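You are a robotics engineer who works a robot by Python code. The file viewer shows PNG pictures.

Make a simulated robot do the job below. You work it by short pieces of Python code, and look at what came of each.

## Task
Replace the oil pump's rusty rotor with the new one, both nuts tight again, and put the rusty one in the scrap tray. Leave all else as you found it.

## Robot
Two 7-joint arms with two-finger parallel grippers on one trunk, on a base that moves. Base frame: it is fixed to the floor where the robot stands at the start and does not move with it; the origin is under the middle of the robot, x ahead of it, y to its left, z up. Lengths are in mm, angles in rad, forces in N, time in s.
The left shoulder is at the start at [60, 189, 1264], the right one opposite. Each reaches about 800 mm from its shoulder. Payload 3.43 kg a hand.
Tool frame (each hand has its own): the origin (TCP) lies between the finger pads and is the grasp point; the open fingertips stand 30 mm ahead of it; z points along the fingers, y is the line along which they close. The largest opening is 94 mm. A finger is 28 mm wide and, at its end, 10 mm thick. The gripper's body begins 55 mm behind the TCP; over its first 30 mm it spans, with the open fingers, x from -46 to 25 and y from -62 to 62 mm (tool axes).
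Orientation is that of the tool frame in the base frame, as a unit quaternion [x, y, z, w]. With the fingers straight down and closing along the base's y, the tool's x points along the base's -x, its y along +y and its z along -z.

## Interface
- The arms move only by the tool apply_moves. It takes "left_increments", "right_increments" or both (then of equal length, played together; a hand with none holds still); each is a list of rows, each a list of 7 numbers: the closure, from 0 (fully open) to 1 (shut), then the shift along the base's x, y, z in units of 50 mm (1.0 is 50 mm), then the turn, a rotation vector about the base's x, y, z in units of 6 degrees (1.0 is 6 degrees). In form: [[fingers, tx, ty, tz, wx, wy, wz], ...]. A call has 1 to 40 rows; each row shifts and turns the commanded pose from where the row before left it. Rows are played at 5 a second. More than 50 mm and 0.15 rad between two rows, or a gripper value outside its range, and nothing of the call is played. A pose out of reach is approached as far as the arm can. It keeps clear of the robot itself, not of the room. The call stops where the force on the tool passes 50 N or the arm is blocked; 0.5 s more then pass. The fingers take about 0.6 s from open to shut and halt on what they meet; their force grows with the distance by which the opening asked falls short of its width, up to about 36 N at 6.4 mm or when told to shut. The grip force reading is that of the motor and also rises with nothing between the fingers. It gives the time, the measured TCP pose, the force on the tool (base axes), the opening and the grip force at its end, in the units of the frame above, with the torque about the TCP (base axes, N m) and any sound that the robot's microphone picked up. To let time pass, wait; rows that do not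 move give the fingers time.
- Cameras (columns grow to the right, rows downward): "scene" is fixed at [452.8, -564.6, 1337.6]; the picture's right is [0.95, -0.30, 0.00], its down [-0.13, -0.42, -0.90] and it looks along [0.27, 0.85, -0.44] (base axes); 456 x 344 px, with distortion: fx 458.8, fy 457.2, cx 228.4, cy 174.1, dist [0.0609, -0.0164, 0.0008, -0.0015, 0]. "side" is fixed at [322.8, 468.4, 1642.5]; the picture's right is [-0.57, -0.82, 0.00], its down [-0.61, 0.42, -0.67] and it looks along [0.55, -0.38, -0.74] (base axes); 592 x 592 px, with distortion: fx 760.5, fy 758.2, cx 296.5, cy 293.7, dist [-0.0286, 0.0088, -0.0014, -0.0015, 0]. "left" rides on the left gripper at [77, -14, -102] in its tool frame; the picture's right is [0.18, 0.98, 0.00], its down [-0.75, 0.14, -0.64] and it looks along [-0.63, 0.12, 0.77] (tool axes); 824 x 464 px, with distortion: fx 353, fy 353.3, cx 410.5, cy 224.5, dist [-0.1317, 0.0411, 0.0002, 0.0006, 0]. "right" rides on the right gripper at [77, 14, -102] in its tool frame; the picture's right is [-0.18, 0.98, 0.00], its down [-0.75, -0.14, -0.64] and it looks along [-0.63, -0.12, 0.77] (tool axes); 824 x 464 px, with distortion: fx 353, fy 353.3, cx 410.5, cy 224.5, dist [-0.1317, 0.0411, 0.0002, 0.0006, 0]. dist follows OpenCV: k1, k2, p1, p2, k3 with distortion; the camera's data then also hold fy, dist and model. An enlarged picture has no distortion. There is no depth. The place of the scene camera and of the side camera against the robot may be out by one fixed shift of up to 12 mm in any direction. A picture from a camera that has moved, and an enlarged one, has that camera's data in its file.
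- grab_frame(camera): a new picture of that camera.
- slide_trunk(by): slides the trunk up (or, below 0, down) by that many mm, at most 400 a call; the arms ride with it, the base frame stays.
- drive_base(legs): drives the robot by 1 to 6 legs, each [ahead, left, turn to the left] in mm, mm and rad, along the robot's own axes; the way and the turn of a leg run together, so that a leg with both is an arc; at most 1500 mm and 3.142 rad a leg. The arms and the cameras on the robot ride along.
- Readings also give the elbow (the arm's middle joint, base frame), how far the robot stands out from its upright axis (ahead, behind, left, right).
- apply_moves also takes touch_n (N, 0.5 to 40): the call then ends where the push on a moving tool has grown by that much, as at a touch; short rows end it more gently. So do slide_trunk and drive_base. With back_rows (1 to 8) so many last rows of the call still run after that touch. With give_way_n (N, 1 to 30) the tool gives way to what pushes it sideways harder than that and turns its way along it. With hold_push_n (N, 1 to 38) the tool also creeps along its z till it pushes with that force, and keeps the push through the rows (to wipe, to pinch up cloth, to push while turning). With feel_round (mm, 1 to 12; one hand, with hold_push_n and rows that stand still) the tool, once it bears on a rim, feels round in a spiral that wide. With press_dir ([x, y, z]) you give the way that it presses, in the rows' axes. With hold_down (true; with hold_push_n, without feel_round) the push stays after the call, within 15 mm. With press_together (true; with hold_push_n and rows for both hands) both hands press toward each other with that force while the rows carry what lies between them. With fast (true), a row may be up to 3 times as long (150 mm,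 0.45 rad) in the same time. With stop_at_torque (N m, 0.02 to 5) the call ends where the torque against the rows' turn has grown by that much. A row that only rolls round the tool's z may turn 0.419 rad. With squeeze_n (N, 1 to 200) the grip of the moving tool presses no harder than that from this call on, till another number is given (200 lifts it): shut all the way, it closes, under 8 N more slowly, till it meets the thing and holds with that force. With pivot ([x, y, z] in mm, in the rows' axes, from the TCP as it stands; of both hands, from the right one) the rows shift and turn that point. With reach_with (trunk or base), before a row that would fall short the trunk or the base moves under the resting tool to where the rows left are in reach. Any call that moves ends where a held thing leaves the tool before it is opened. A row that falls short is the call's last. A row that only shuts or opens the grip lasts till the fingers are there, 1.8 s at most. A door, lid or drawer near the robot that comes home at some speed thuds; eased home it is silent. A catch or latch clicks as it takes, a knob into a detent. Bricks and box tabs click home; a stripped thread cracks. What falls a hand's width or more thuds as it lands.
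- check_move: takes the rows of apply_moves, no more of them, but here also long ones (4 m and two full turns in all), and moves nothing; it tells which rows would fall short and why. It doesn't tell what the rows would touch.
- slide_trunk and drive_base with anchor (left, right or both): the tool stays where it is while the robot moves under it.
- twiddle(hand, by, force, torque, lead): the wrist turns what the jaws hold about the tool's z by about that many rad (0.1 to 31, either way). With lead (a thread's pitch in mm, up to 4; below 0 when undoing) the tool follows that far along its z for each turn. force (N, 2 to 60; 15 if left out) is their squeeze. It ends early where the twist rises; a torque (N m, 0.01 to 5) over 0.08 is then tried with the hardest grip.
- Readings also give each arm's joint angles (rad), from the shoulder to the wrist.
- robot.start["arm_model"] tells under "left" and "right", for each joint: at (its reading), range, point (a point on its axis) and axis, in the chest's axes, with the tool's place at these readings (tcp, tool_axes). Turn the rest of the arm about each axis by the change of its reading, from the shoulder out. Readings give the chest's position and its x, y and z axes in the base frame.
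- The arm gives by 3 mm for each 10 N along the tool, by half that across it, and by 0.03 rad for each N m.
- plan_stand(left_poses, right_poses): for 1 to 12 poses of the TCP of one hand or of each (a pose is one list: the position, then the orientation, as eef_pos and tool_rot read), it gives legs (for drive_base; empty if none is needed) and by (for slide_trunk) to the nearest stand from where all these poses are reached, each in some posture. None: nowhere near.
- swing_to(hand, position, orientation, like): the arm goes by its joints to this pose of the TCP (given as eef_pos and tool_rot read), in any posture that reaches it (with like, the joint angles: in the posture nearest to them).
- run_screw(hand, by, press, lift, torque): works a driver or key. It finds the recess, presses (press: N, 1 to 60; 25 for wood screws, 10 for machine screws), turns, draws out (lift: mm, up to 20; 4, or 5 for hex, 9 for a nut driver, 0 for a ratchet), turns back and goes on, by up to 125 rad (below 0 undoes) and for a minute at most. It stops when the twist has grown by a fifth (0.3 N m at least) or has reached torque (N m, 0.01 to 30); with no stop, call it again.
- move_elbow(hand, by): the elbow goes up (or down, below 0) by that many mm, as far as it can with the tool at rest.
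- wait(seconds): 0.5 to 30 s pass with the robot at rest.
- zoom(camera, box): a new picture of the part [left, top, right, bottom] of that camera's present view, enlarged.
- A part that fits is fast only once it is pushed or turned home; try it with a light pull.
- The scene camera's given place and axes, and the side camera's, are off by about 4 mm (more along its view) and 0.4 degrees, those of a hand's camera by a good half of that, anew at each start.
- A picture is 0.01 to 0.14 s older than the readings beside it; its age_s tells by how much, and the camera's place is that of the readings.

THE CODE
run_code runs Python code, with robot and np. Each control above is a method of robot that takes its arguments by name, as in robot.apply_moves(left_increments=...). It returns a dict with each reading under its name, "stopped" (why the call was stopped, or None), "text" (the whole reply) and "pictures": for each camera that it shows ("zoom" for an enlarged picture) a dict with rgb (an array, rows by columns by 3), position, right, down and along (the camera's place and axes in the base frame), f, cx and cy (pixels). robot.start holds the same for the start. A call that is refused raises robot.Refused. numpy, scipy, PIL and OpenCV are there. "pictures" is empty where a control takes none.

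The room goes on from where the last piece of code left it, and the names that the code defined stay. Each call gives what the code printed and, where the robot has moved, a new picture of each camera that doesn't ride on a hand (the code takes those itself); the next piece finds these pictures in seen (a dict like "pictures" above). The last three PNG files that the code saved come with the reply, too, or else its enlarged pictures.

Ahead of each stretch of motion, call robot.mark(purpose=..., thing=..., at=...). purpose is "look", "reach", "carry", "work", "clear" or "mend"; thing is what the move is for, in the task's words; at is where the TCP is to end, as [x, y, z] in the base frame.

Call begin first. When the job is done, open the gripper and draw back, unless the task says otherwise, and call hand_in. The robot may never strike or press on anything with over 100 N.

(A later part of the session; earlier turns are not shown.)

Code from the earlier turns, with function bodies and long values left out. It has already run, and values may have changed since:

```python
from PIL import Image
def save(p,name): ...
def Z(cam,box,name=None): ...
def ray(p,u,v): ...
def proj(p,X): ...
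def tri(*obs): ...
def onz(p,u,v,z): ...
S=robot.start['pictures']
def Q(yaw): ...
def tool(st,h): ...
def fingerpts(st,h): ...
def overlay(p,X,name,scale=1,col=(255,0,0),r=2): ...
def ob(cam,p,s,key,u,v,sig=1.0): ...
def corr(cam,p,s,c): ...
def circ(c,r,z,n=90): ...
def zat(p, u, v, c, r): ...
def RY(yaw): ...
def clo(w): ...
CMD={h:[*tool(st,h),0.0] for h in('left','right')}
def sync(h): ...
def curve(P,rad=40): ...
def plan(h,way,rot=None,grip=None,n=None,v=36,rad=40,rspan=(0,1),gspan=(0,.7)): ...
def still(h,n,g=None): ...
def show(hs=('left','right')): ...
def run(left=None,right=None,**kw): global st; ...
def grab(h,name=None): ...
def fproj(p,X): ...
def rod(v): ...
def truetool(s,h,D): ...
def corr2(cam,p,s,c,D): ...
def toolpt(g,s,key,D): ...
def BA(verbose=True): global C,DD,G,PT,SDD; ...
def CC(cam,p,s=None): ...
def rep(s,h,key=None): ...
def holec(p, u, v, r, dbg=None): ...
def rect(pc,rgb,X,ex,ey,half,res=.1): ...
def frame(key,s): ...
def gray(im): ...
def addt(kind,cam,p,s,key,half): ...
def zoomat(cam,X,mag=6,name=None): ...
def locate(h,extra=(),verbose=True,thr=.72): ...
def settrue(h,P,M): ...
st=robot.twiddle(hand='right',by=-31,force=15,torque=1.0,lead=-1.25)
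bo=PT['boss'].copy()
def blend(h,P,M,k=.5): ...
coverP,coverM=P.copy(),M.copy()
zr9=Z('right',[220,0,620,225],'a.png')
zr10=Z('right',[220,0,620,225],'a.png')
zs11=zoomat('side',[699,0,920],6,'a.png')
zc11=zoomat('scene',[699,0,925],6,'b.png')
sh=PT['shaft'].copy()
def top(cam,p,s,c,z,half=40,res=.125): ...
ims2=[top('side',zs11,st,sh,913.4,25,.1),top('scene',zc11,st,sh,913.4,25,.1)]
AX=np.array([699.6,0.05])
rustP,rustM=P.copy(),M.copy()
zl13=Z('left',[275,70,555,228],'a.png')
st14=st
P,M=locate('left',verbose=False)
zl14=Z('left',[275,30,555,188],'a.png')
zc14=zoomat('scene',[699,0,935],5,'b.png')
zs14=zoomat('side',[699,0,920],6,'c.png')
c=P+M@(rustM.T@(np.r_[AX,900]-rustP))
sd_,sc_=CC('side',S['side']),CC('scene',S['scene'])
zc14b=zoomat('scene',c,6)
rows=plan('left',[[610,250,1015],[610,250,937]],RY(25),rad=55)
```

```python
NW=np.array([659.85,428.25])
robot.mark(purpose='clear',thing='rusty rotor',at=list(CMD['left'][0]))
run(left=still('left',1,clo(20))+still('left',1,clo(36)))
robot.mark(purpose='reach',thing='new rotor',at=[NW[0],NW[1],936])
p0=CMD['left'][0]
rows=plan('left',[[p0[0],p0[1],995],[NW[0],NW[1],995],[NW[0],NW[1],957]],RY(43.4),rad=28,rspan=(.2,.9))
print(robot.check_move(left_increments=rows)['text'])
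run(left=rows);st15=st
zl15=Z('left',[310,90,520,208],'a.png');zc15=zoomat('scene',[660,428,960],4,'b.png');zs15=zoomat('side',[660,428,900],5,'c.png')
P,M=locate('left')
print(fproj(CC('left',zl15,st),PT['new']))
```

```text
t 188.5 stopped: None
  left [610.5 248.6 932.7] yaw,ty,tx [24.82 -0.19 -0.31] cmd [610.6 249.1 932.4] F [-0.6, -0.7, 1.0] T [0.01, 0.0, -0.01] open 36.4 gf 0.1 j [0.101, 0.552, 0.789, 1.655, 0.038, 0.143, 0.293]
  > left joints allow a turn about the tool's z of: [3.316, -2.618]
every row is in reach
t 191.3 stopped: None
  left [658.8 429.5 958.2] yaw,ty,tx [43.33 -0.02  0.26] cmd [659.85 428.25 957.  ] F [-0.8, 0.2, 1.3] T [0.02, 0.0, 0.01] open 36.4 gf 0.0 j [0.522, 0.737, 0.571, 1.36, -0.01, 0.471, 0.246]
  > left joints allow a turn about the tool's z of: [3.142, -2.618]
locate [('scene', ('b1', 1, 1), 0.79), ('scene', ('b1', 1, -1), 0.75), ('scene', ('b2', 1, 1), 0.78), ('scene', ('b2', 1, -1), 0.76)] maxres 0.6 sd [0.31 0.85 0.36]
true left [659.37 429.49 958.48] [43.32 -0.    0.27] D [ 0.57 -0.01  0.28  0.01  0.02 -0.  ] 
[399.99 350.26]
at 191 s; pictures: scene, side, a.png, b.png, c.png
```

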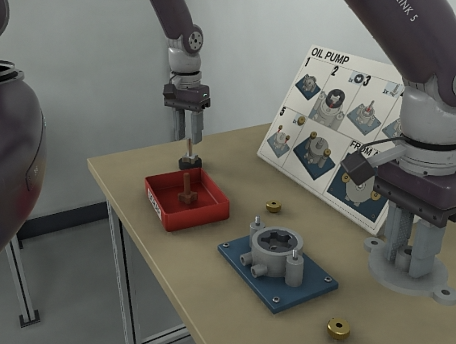

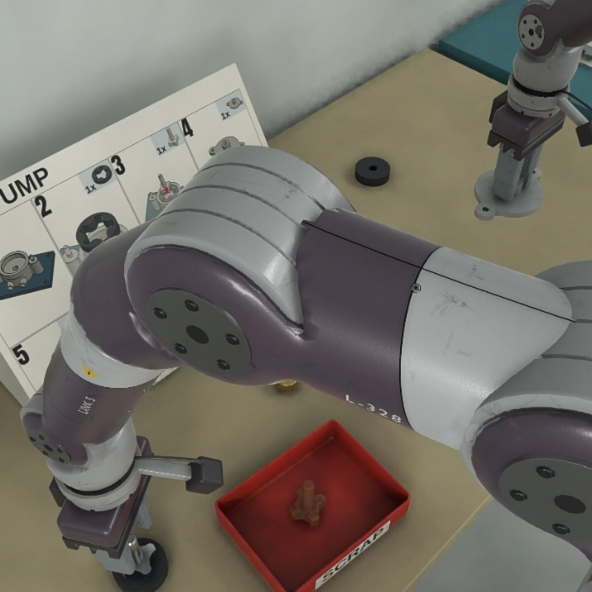

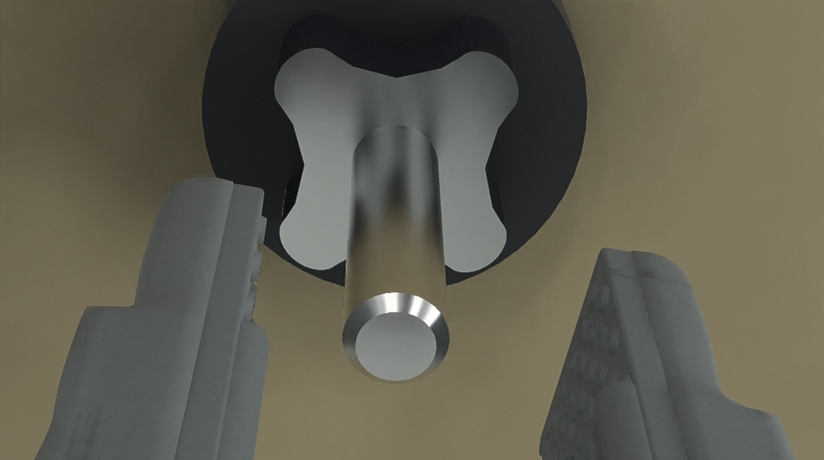

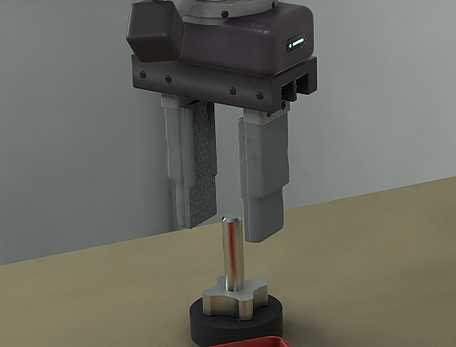

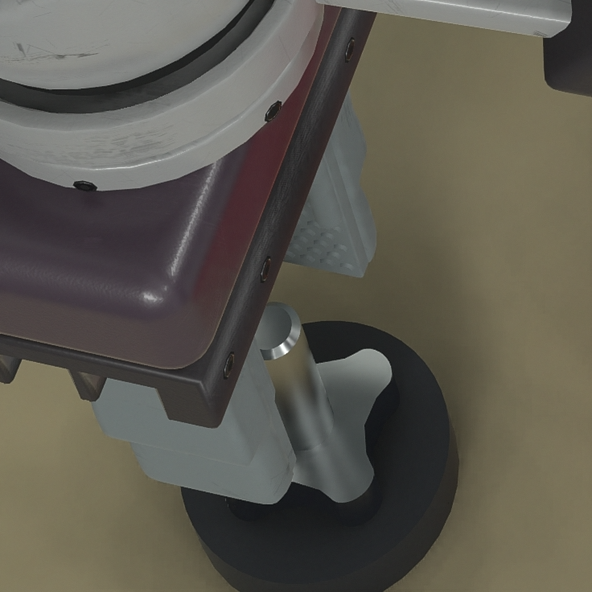

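```python
def mk(cam,p,s,key,u,v,sg=1.2): return (cam,{k:x for k,x in p.items() if k!='rgb'},s,key,u,v,sg)
ex=[mk('left',zl15,st,'new',396,346)]+[mk('side',zs15,st,('left',k,1,sy),u,v) for k,sy,u,v in(('b1',1,230,365),('b2',1,266,269),('b2',-1,350,49))]
P,M=locate('left',ex);print(NW-P[:2]);blend('left',P,M,.7)
rows=plan('left',[[NW[0],NW[1],946],[NW[0],NW[1],936]],RY(43.4),clo(24),n=4)
run(left=rows+still('left',3,1.0),squeeze_n=30);st16=st
zl16=Z('left',[275,70,555,228])
robot.mark(purpose='carry',thing='new rotor',at=[AX[0],AX[1],960])
run(left=plan('left',[[NW[0],NW[1],962]],n=5));st17=st
zl17=Z('left',[275,70,555,228]);Image.fromarray(np.vstack([zl16['rgb'],zl17['rgb']])).save('a.png');save(zl13,'b.png');zc17=zoomat('scene',[660,428,930],5,'c.png')
```

```text
locate [('scene', ('b1', 1, 1), 0.78), ('scene', ('b1', 1, -1), 0.74), ('scene', ('b2', 1, 1), 0.78), ('scene', ('b2', 1, -1), 0.76)] maxres 1.1 sd [0.13 0.14 0.2 ]
true left [659.6  430.53 958.08] [43.31  0.11  0.18] D [ 0.8   1.03 -0.12 -0.08  0.13 -0.01] 
[ 0.25 -2.28]
t 194.0 stopped: None
  left [660.5 427.7 934.7] yaw,ty,tx [43.43  0.06 -0.15] cmd [659.85 428.25 936.  ] F [0.1, 0.2, -1.0] T [0.02, -0.02, 0.02] open 11.7 gf 30.8 j [0.518, 0.796, 0.579, 1.325, 0.002, 0.44, 0.239]
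  > left joints allow a turn about the tool's z of: [3.142, -2.618]
t 195.3 stopped: None
  left [662.2 429.9 959.3] yaw,ty,tx [43.43  0.21 -0.08] cmd [659.85 428.25 962.  ] F [0.0, 0.1, -0.9] T [0.02, 0.02, 0.01] open 11.7 gf 31.9 j [0.52, 0.733, 0.569, 1.361, 0.0, 0.482, 0.237]
  > left joints allow a turn about the tool's z of: [3.142, -2.618]
at 195 s; pictures: scene, side, a.png, b.png, c.png
```

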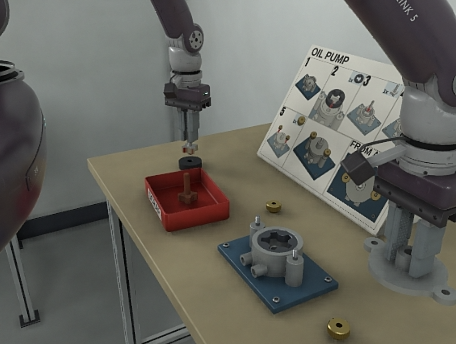

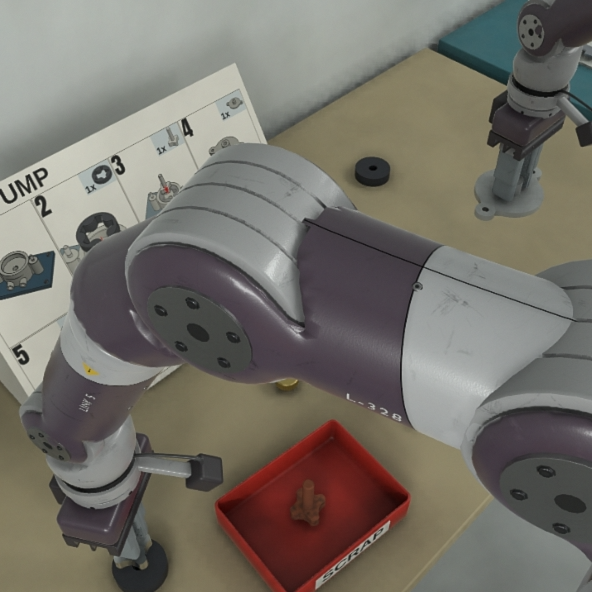

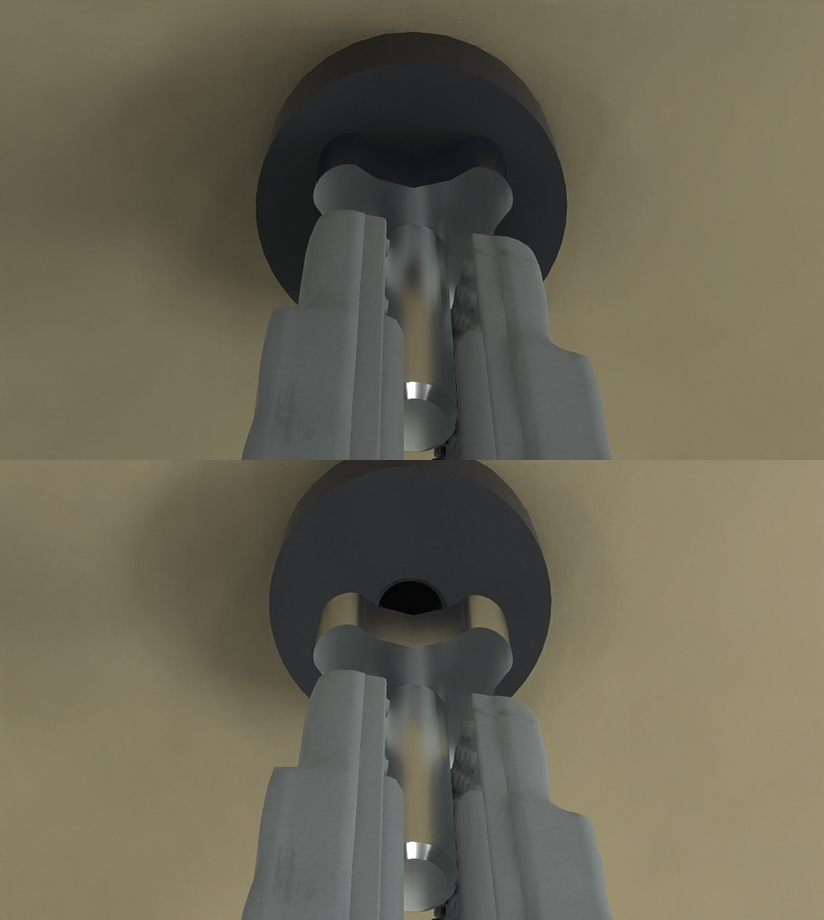

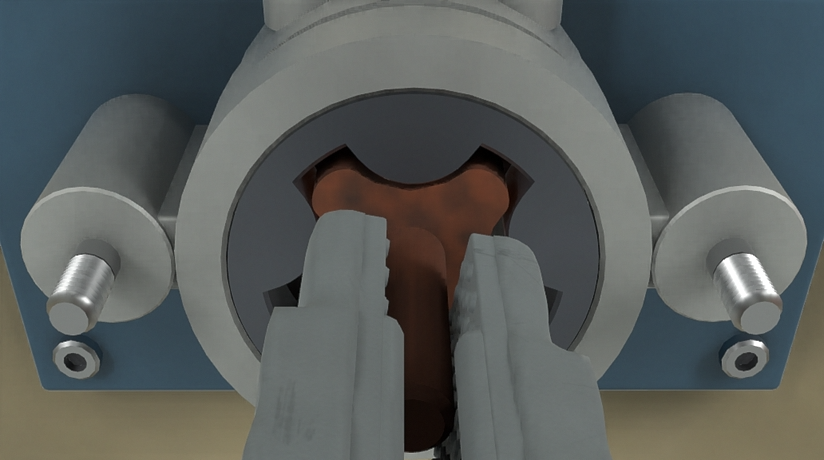

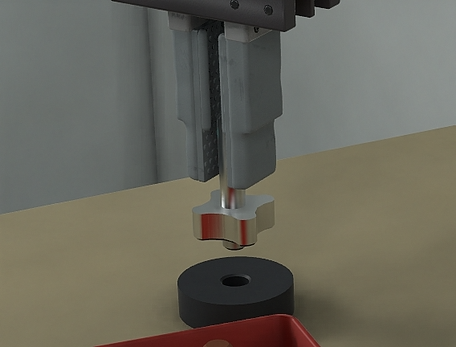

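```python
rows=plan('left',[[NW[0],NW[1],1022],[AX[0],AX[1],1024],[AX[0],AX[1],980]],RY(0),rad=30,v=42,rspan=(.1,.85))
print(robot.check_move(left_increments=rows)['text'],len(rows))
run(left=rows+still('left',1,1.0));st18=st
P,M=locate('left');print('vs rusty',P-rustP)
zl18=Z('left',[275,70,555,228],'a.png');zc18=zoomat('scene',[699,0,930],6,'b.png');zs18=zoomat('side',[699,0,920],6)
zt=P[2]-46
Image.fromarray(np.hstack([top('side',zs18,st,sh,zt,25,.1),top('left',zl18,st,sh,zt,25,.1),top('scene',zc18,st,sh,zt,25,.1)])).save('c.png')
```

```text
every row is in reach 19
t 200.3 stopped: None
  left [698.8  -1.7 978.6] yaw,ty,tx [0.11 0.   0.11] cmd [699.6    0.05 980.  ] F [0.1, -0.1, -1.4] T [0.01, -0.02, -0.01] open 11.7 gf 31.2 j [-0.496, 0.805, 0.476, 1.237, -0.005, 0.623, 0.503]
  > left joints allow a turn about the tool's z of: [3.491, -2.443]
locate [('left', 'scrA', 0.92), ('left', 'scrB', 0.94), ('left', 'scrC', 0.91), ('left', 'scrD', 0.91), ('side', ('b1', 1, 1), 0.96), ('side', ('b1', 1, -1), 0.81), ('side', ('b2', 1, 1), 0.87), ('side', ('b2', 1, -1), 0.79), ('scene', ('b1', 1, 1), 0.97), ('scene', ('b1', 1, -1), 0.93), ('scene', ('b2', 1, 1), 0.96), ('scene', ('b2', 1, -1), 0.95)] maxres 1.2 sd [0.08 0.09 0.12]
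true left [699.2   -2.68 979.64] [0.09 0.04 0.16] D [ 0.4  -0.98  1.04  0.05  0.04 -0.02] 
vs rusty [ 0.74 -2.09 19.49]
at 200 s; pictures: scene, side, a.png, b.png, c.png
```

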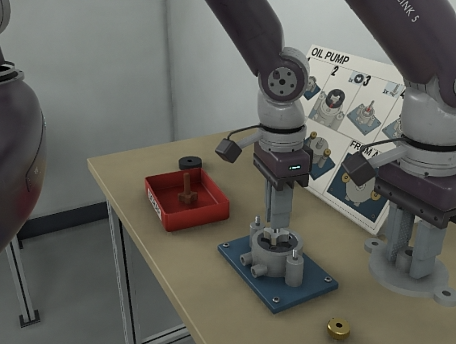

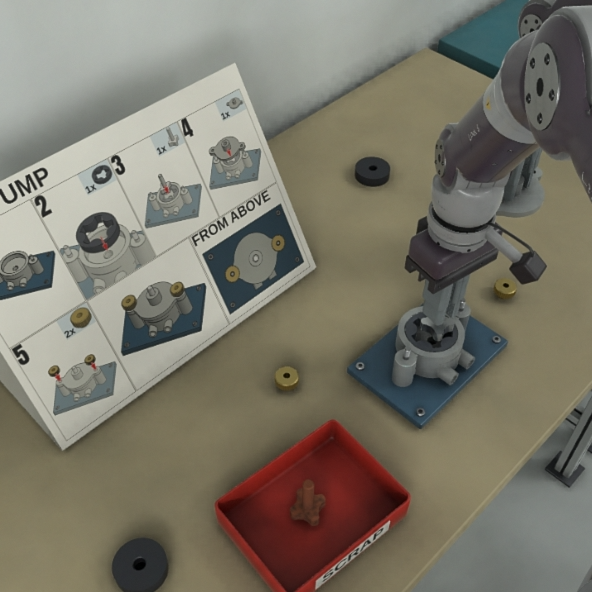

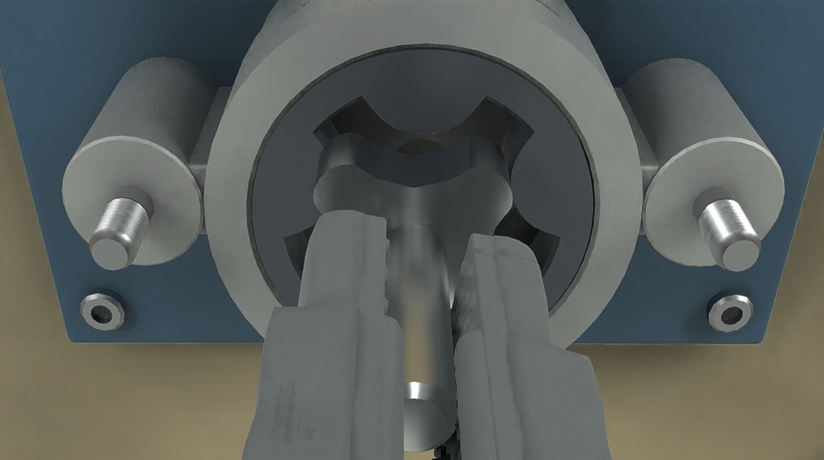

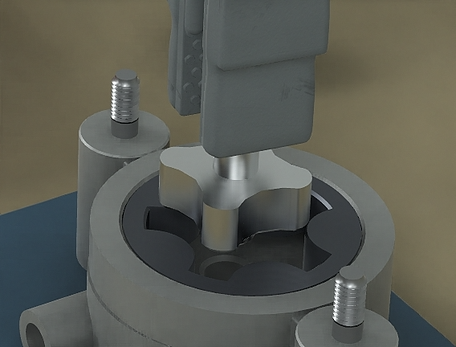

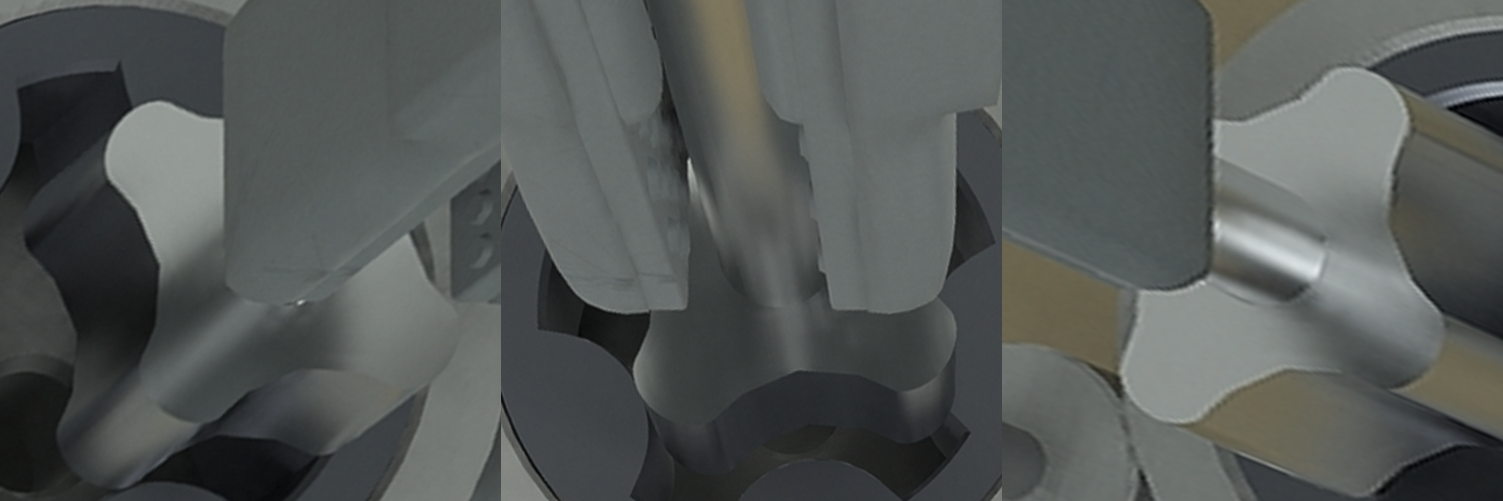

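```python
tgt=np.array([P[0],P[1]+2.35]);settrue('left',P,M)
run(left=plan('left',[[tgt[0]+.3,tgt[1]-.2,975.5]],RY(-.1),n=2)+still('left',1,1.0))
P,M=locate('left',verbose=False);print('err',P[:2]-tgt)
zc19=zoomat('scene',[699,0,930],6,'b.png');zs19=zoomat('side',[699,0,920],6,'a.png');zt=P[2]-45.4
Image.fromarray(np.vstack([np.hstack([top('side',zs19,st,sh,zt,25,.1),top('scene',zc19,st,sh,zt,25,.1)]),np.hstack(ims2)])).save('c.png')
```

```text
t 201.0 stopped: None
  left [700.7   1.2 974.7] yaw,ty,tx [0.11 0.   0.11] cmd [699.5   -0.53 975.5 ] F [0.5, 0.0, -0.5] T [-0.01, 0.0, -0.01] open 11.7 gf 31.1 j [-0.49, 0.813, 0.48, 1.234, -0.005, 0.616, 0.497]
  > left joints allow a turn about the tool's z of: [3.491, -2.443]
true left [699.17   0.07 975.94] [0.1  0.13 0.21] D [-1.53 -1.13  1.24  0.09  0.13 -0.01] 
err [-0.03  0.4 ]
at 201 s; pictures: scene, side, b.png, a.png, c.png
```

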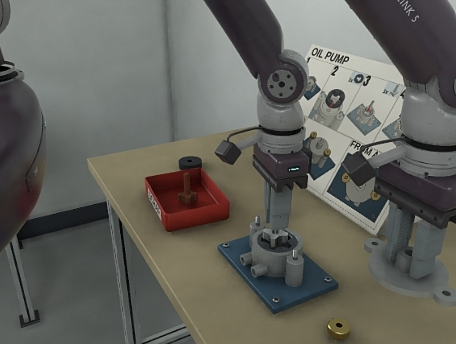

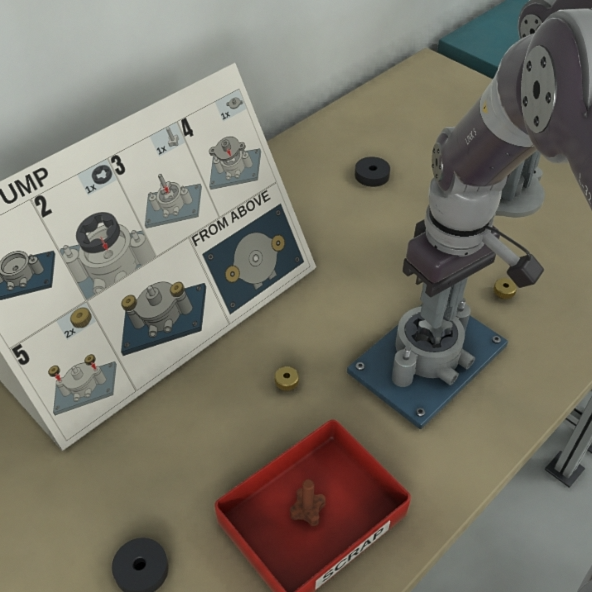

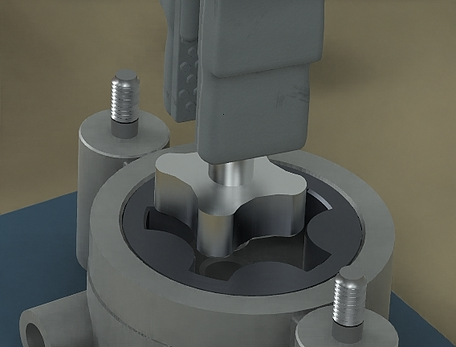

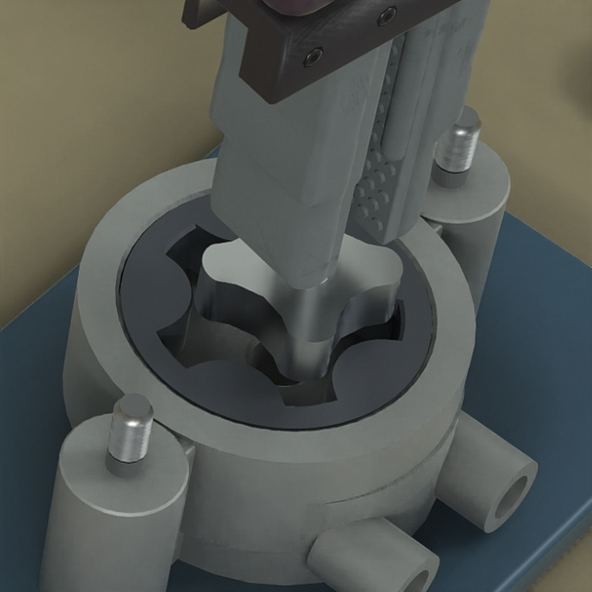

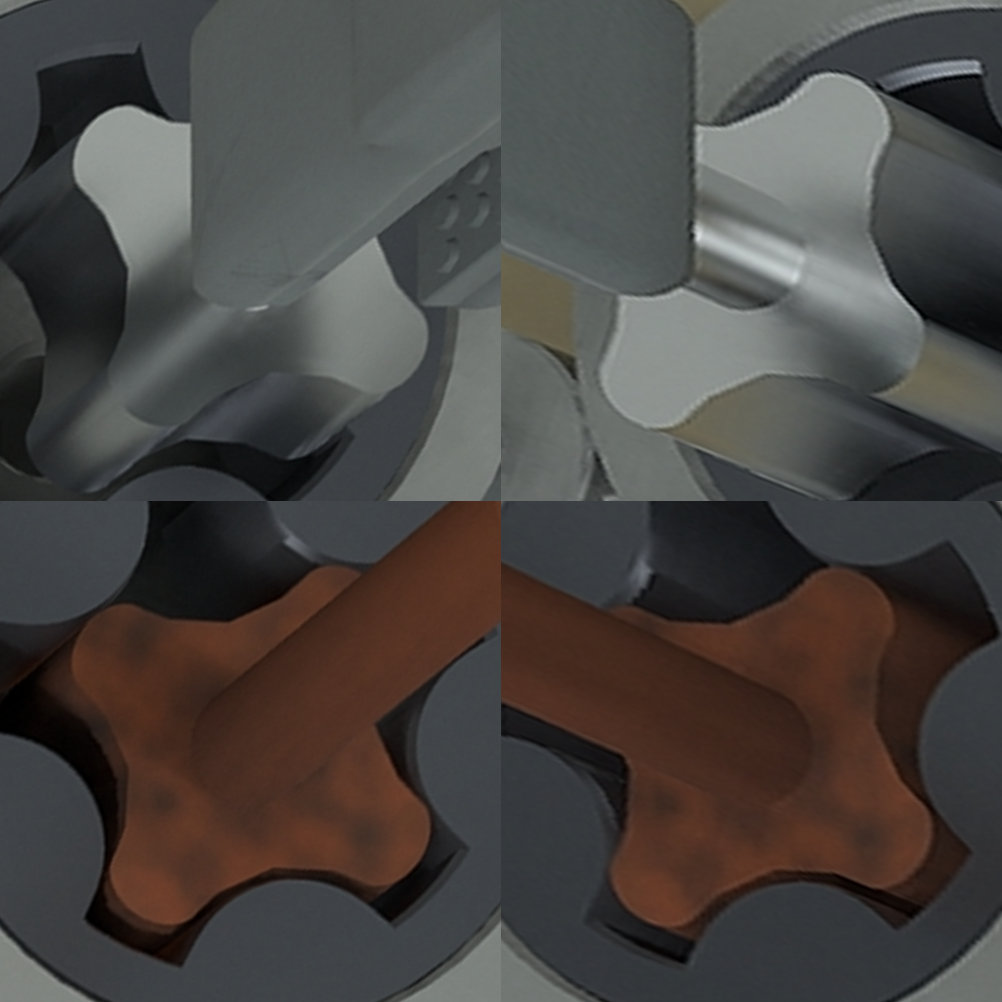

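```python
robot.mark(purpose='carry',thing='new rotor',at=[699.2,0,958.7])
rows=[[1,.1/50 if i<3 else 0,-.1/50 if i<3 else 0,-1.6/50,0,0,0] for i in range(13)]
run(left=rows,touch_n=6)
P,M=locate('left',verbose=False)
zl20=Z('left',[275,70,555,228],'a.png');zc20=zoomat('scene',[699,0,925],6,'b.png');zs20=zoomat('side',[699,0,920],6,'c.png')
```

```text
t 204.3 stopped: stopped in row 13 (left hand): the force on the tool changed by as much as was asked; the commanded pose now lies on the row's line, as far along as the tool got
  left [699.8   1.6 958.7] yaw,ty,tx [ 0.11  0.   -0.  ] cmd [699.8   1.6 958.7] F [0.4, -1.6, -0.1] T [-0.12, -0.04, 0.0] open 11.7 gf 31.2 j [-0.489, 0.853, 0.487, 1.211, 0.0, 0.59, 0.492]
  > left joints allow a turn about the tool's z of: [3.491, -2.443]
  > stopped in row 13 (left hand): the force on the tool changed by as much as was asked; the commanded pose now lies on the row's line, as far along as the tool got
true left [699.53   0.38 958.57] [0.13 0.17 0.01] D [-0.27 -1.22 -0.13  0.01  0.17  0.01]
at 204 s; pictures: scene, side, a.png, b.png, c.png
```

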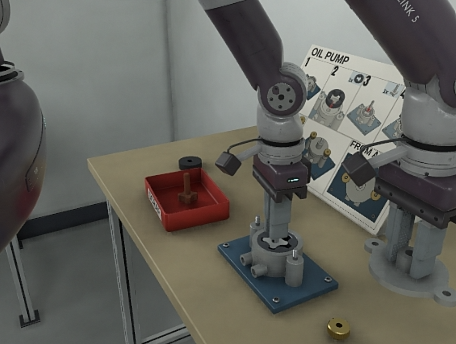

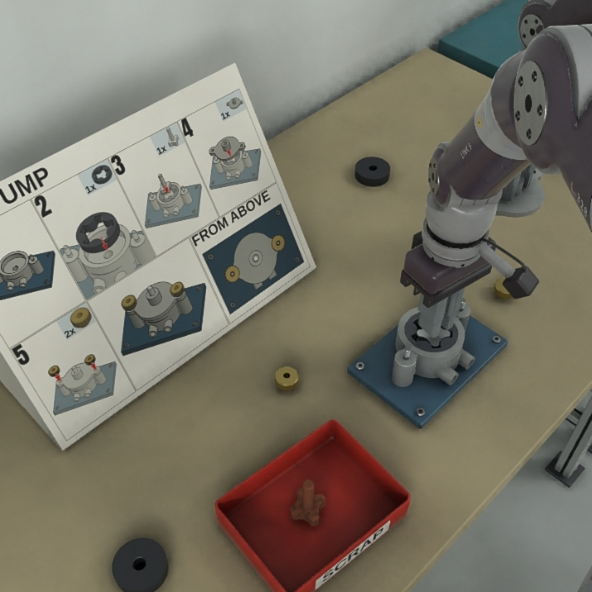

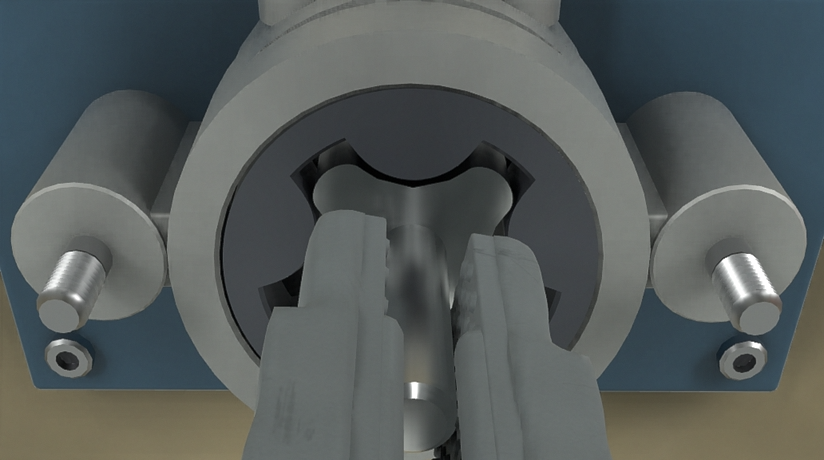

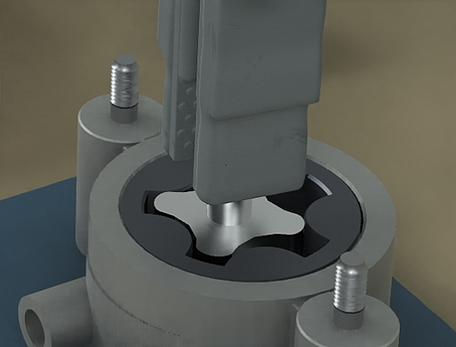

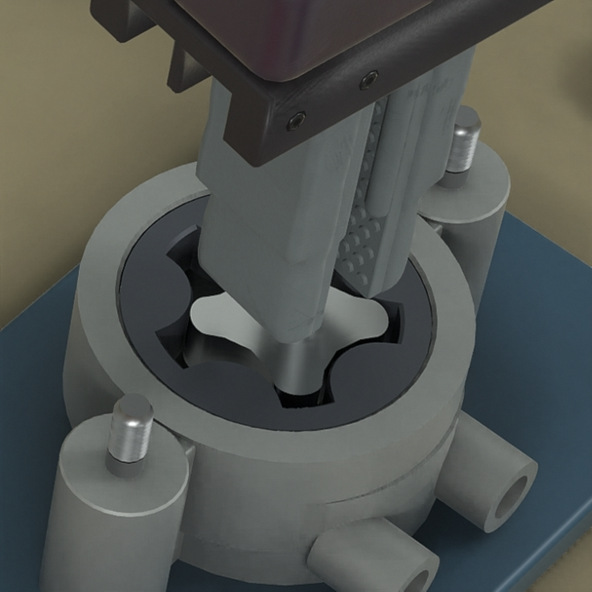

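```python
settrue('left',P,M)
robot.mark(purpose='clear',thing='new rotor',at=[755,190,1010])
r0=still('left',1,clo(20))+still('left',1,clo(36));CMD['left'][2]=clo(36)
run(left=r0+plan('left',[[P[0],P[1],1018],[755,190,1010]],RY(0),clo(44),rad=22))
zs21=zoomat('side',[699,0,920],6,'a.png');zc21=zoomat('scene',[699,0,925],6,'b.png')
Image.fromarray(np.vstack([np.hstack([top(c,p,st,sh,959.3,10,.05) for c,p in l]) for l in((('side',zs21),('scene',zc21)),(('side',zs11),('scene',zc11)))])).save('c.png')
```

```text
t 208.4 stopped: None
  left [ 755.   190.6 1009.6] yaw,ty,tx [-0.46 -0.34 -0.  ] cmd [ 755.  190. 1010.] F [0.7, 0.6, -0.1] T [-0.02, 0.02, -0.03] open 43.2 gf 0.1 j [-0.058, 0.728, 0.468, 1.276, 0.002, 0.66, 0.051]
  > left joints allow a turn about the tool's z of: [2.967, -2.967]
at 208 s; pictures: scene, side, a.png, b.png, c.png
```

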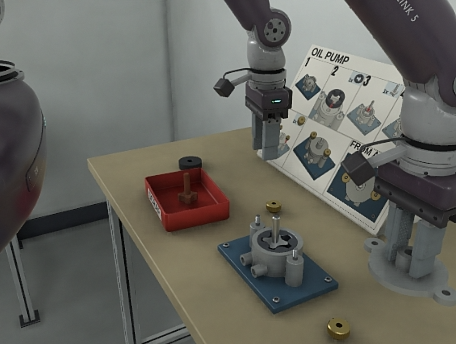

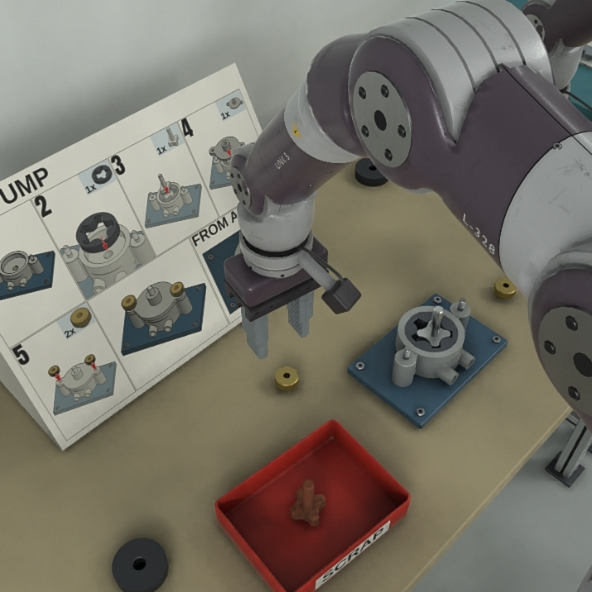

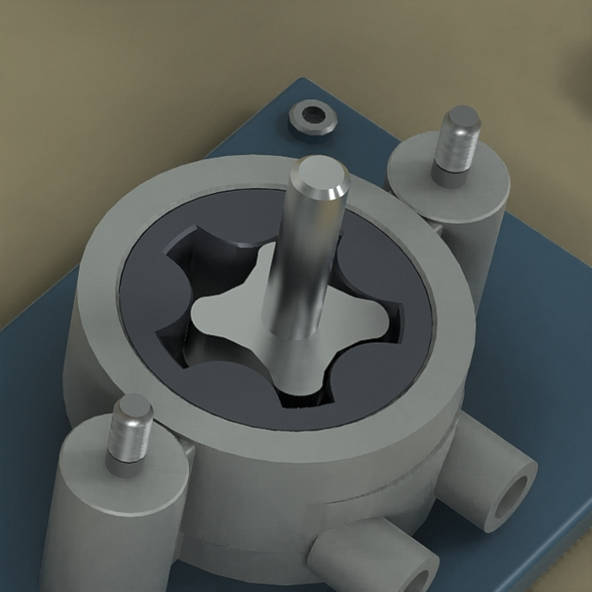

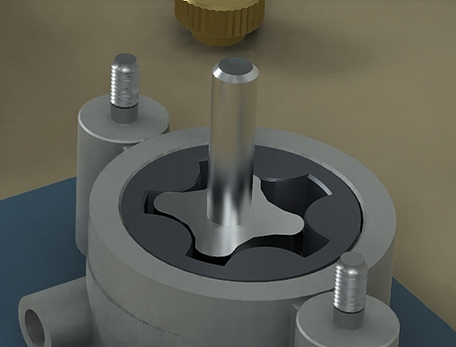

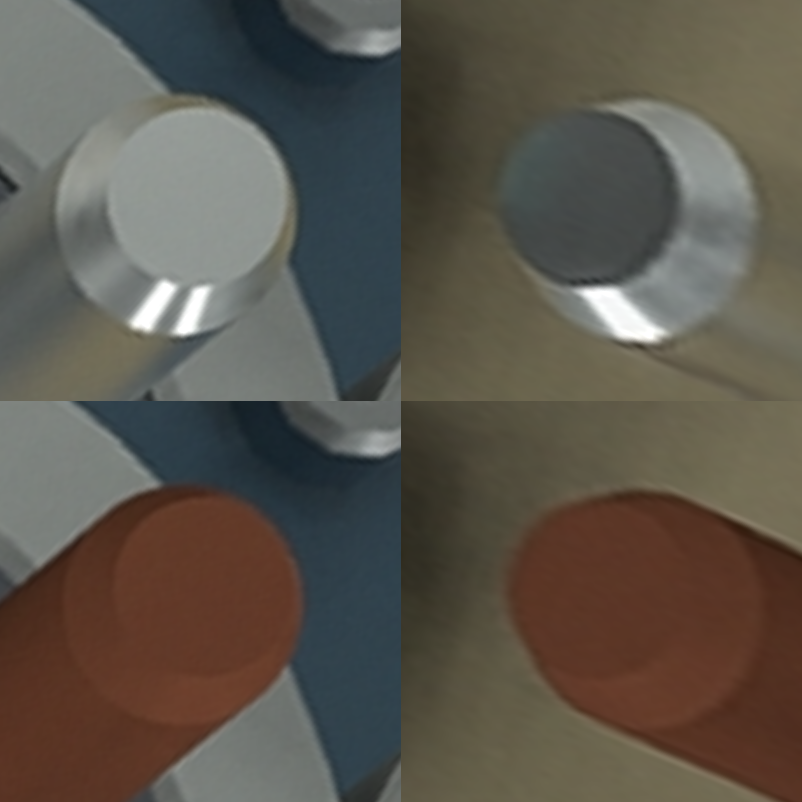

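```python
CT=np.array([698.2,0.15])
robot.mark(purpose='carry',thing='pump cover',at=[CT[0],CT[1],954.7])
run(right=plan('right',[[CT[0]+.6,CT[1]-.6,1022],[CT[0]+.6,CT[1]-.6,1008]],rad=25,v=32)+still('right',1,1.0))
P,M=locate('right');print('err',P[:2]-CT)
zr22=Z('right',[220,0,620,225]);Image.fromarray(np.vstack([zr22['rgb'],(zr22['rgb']//2+zr9['rgb']//2)])).save('a.png')
for p in (zr10,zr22): print(holec(p,395,388,28))
zc22=zoomat('scene',bo+[0,0,10],4,'b.png');zs22=zoomat('side',bo+[0,0,0],6,'c.png')
```

```text
t 211.1 stopped: None
  right [ 698.4    0.8 1009.7] yaw,ty,tx [10.55 -0.12 -0.1 ] cmd [ 698.8    -0.45 1008.  ] F [0.3, 0.0, -2.3] T [-0.02, 0.0, 0.02] open 27.4 gf 28.0 j [-0.377, 0.644, 0.525, 1.381, -0.009, 0.588, 0.197]
  > right joints allow a turn about the tool's z of: [2.793, -3.142]
locate [('right', 'scrB', 0.97), ('side', ('b1', 1, 1), 0.8), ('side', ('b2', 1, 1), 0.82), ('scene', ('b1', 1, 1), 0.91), ('scene', ('b1', 1, -1), 0.88), ('scene', ('b2', 1, 1), 0.9), ('scene', ('b2', 1, -1), 0.89)] maxres 1.5 sd [0.11 0.14 0.14]
true right [ 697.06    0.03 1009.04] [10.55 -0.11 -0.15] D [-1.34 -0.77 -0.66 -0.04  0.01 -0.  ] 
err [-1.14 -0.12]
[394.66 387.85]
[394.73 387.94]
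at 211 s; pictures: scene, side, a.png, b.png, c.png
```

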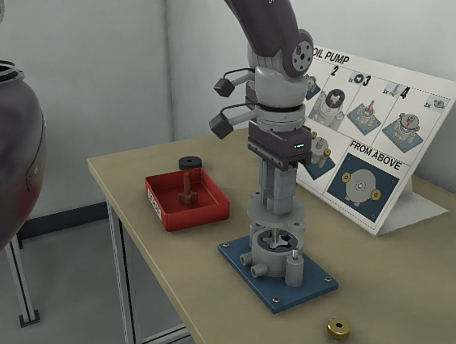

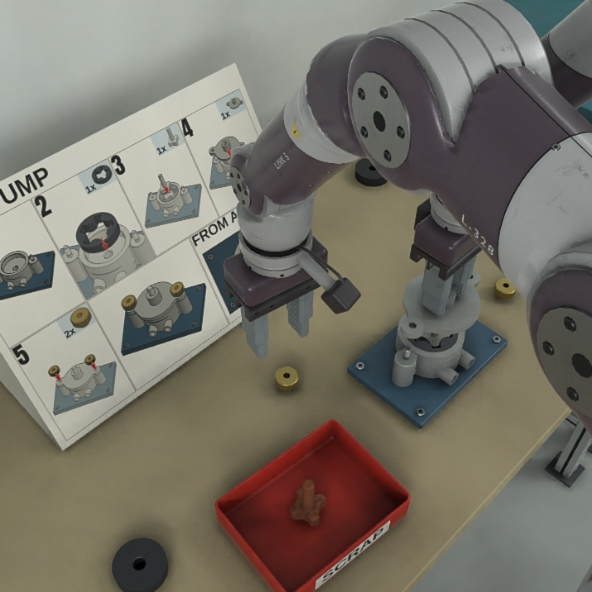

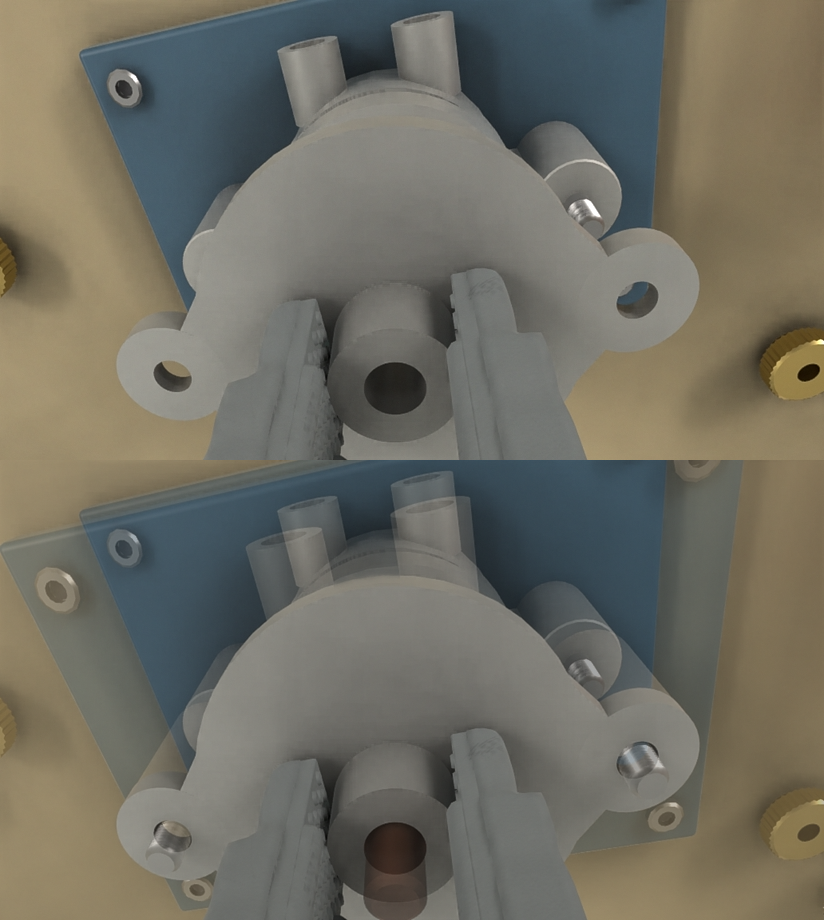

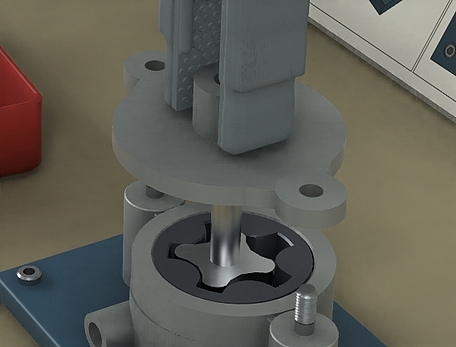

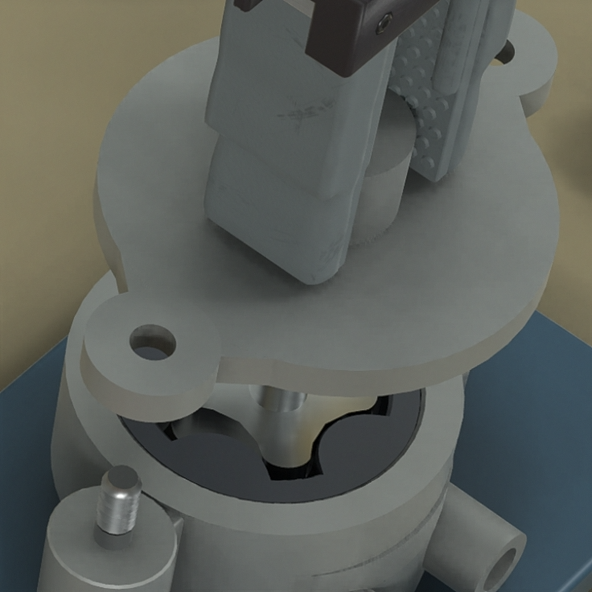

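```python
rows=[[1,.45/50,.2/50,-2./50,0,0,0]]*2+[[1,0,0,-1.6/50,0,0,0]]*5+[[1,0,0,-3.2/50,0,0,0]]*6
run(right=rows,touch_n=7)
P,M=locate('right',verbose=False);print('err',P-coverP)
zr23=Z('right',[220,0,620,225],'a.png');zc23=zoomat('scene',bo+[0,0,0],4,'b.png');zs23=zoomat('side',bo+[0,0,-10],6,'c.png')
```

```text
t 214.1 stopped: None
  right [699.7  -1.8 977.7] yaw,ty,tx [10.55 -0.02 -0.23] cmd [699.7   -0.05 976.8 ] F [-0.1, -0.1, -0.9] T [0.01, -0.01, 0.0] open 27.4 gf 28.5 j [-0.372, 0.719, 0.539, 1.337, -0.009, 0.543, 0.194]
  > right joints allow a turn about the tool's z of: [2.793, -3.142]
true right [699.37  -1.2  979.45] [10.56 -0.06 -0.16] D [-0.33  0.6   1.75  0.06 -0.04  0.01] 
err [ 1.14 -1.14 24.79]
at 214 s; pictures: scene, side, a.png, b.png, c.png
```

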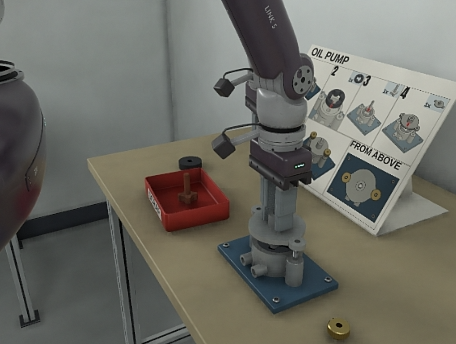

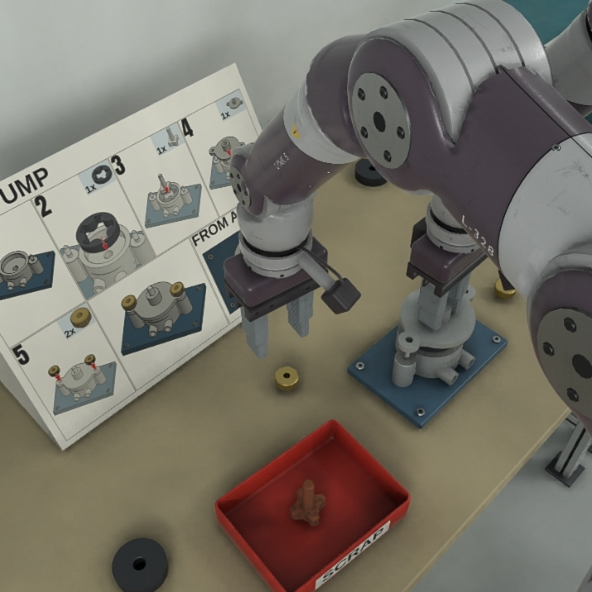

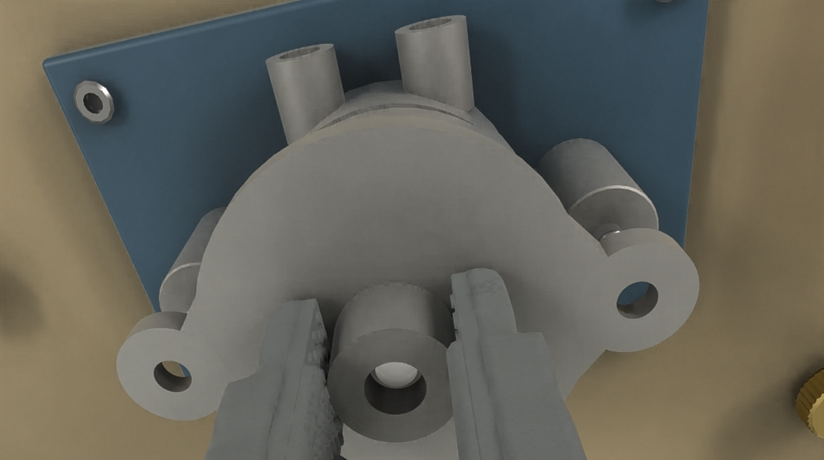

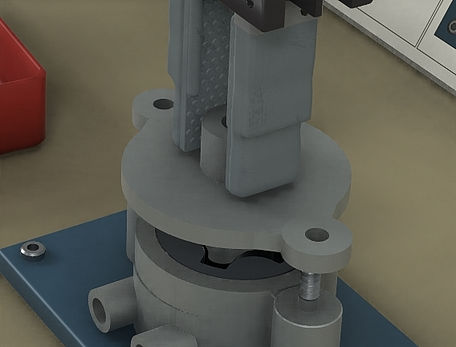

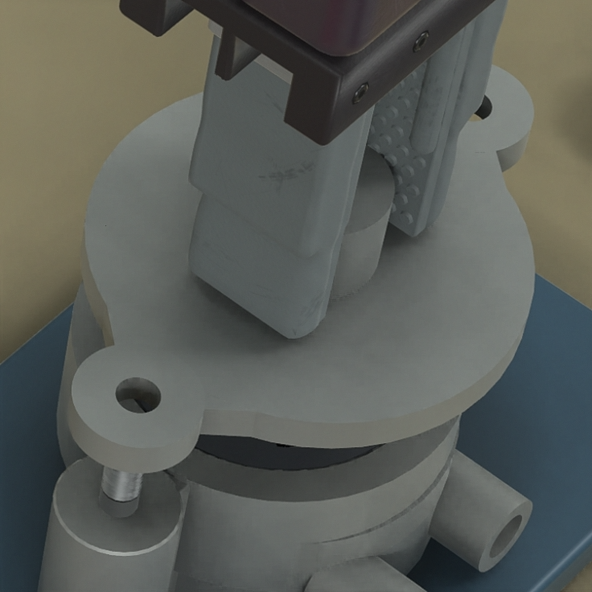

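```python
run(right=[[1,-.35/50,.4/50,-1.2/50,0,0,0]]*2,touch_n=7)
P,M=locate('right',verbose=False);e=P-coverP;print('err',e)
d=-np.clip(e[:2],-1,1)*.5
rows=[[1,d[0]/50,d[1]/50,-1.2/50,0,0,0]]+[[1,0,0,-1.5/50,0,0,0]]*3+[[1,0,0,-2.5/50,0,0,0]]*4+[[1,0,0,-1.5/50,0,0,0]]*7
run(right=rows,touch_n=8)
P,M=locate('right',verbose=False);print('err',P-coverP)
zr24=Z('right',[220,0,620,225],'a.png');zc24=zoomat('scene',bo+[0,0,-15],4,'b.png');zs24=zoomat('side',bo+[0,0,-10],6,'c.png')
```

```text
t 214.9 stopped: None
  right [699.6   0.9 976.3] yaw,ty,tx [10.55 -0.02 -0.23] cmd [699.     0.75 974.4 ] F [-0.4, -0.9, -1.3] T [0.0, 0.05, -0.02] open 27.4 gf 28.6 j [-0.375, 0.73, 0.539, 1.33, -0.009, 0.541, 0.197]
  > right joints allow a turn about the tool's z of: [2.793, -3.142]
true right [699.33  -0.   976.36] [10.58 -0.08 -0.21] D [-0.27 -0.9   0.06  0.02 -0.06  0.02] 
err [ 1.09  0.06 21.7 ]
t 218.3 stopped: stopped in row 15 (right hand): the force on the tool changed by as much as was asked; the commanded pose now lies on the row's line, as far along as the tool got
  right [698.2  -1.1 954.9] yaw,ty,tx [10.55 -0.02 -0.23] cmd [698.2  -1.1 954.9] F [0.9, 0.1, 0.0] T [-0.02, 0.04, -0.01] open 27.4 gf 28.6 j [-0.375, 0.78, 0.55, 1.304, -0.007, 0.506, 0.195]
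  > right joints allow a turn about the tool's z of: [2.793, -3.142]
  > stopped in row 15 (right hand): the force on the tool changed by as much as was asked; the commanded pose now lies on the row's line, as far along as the tool got
true right [698.05   0.15 954.66] [10.58  0.01 -0.15] D [-0.15  1.25 -0.24  0.08  0.03  0.02] 
err [-0.19  0.2  -0.  ]
at 218 s; pictures: scene, side, a.png, b.png, c.png
```

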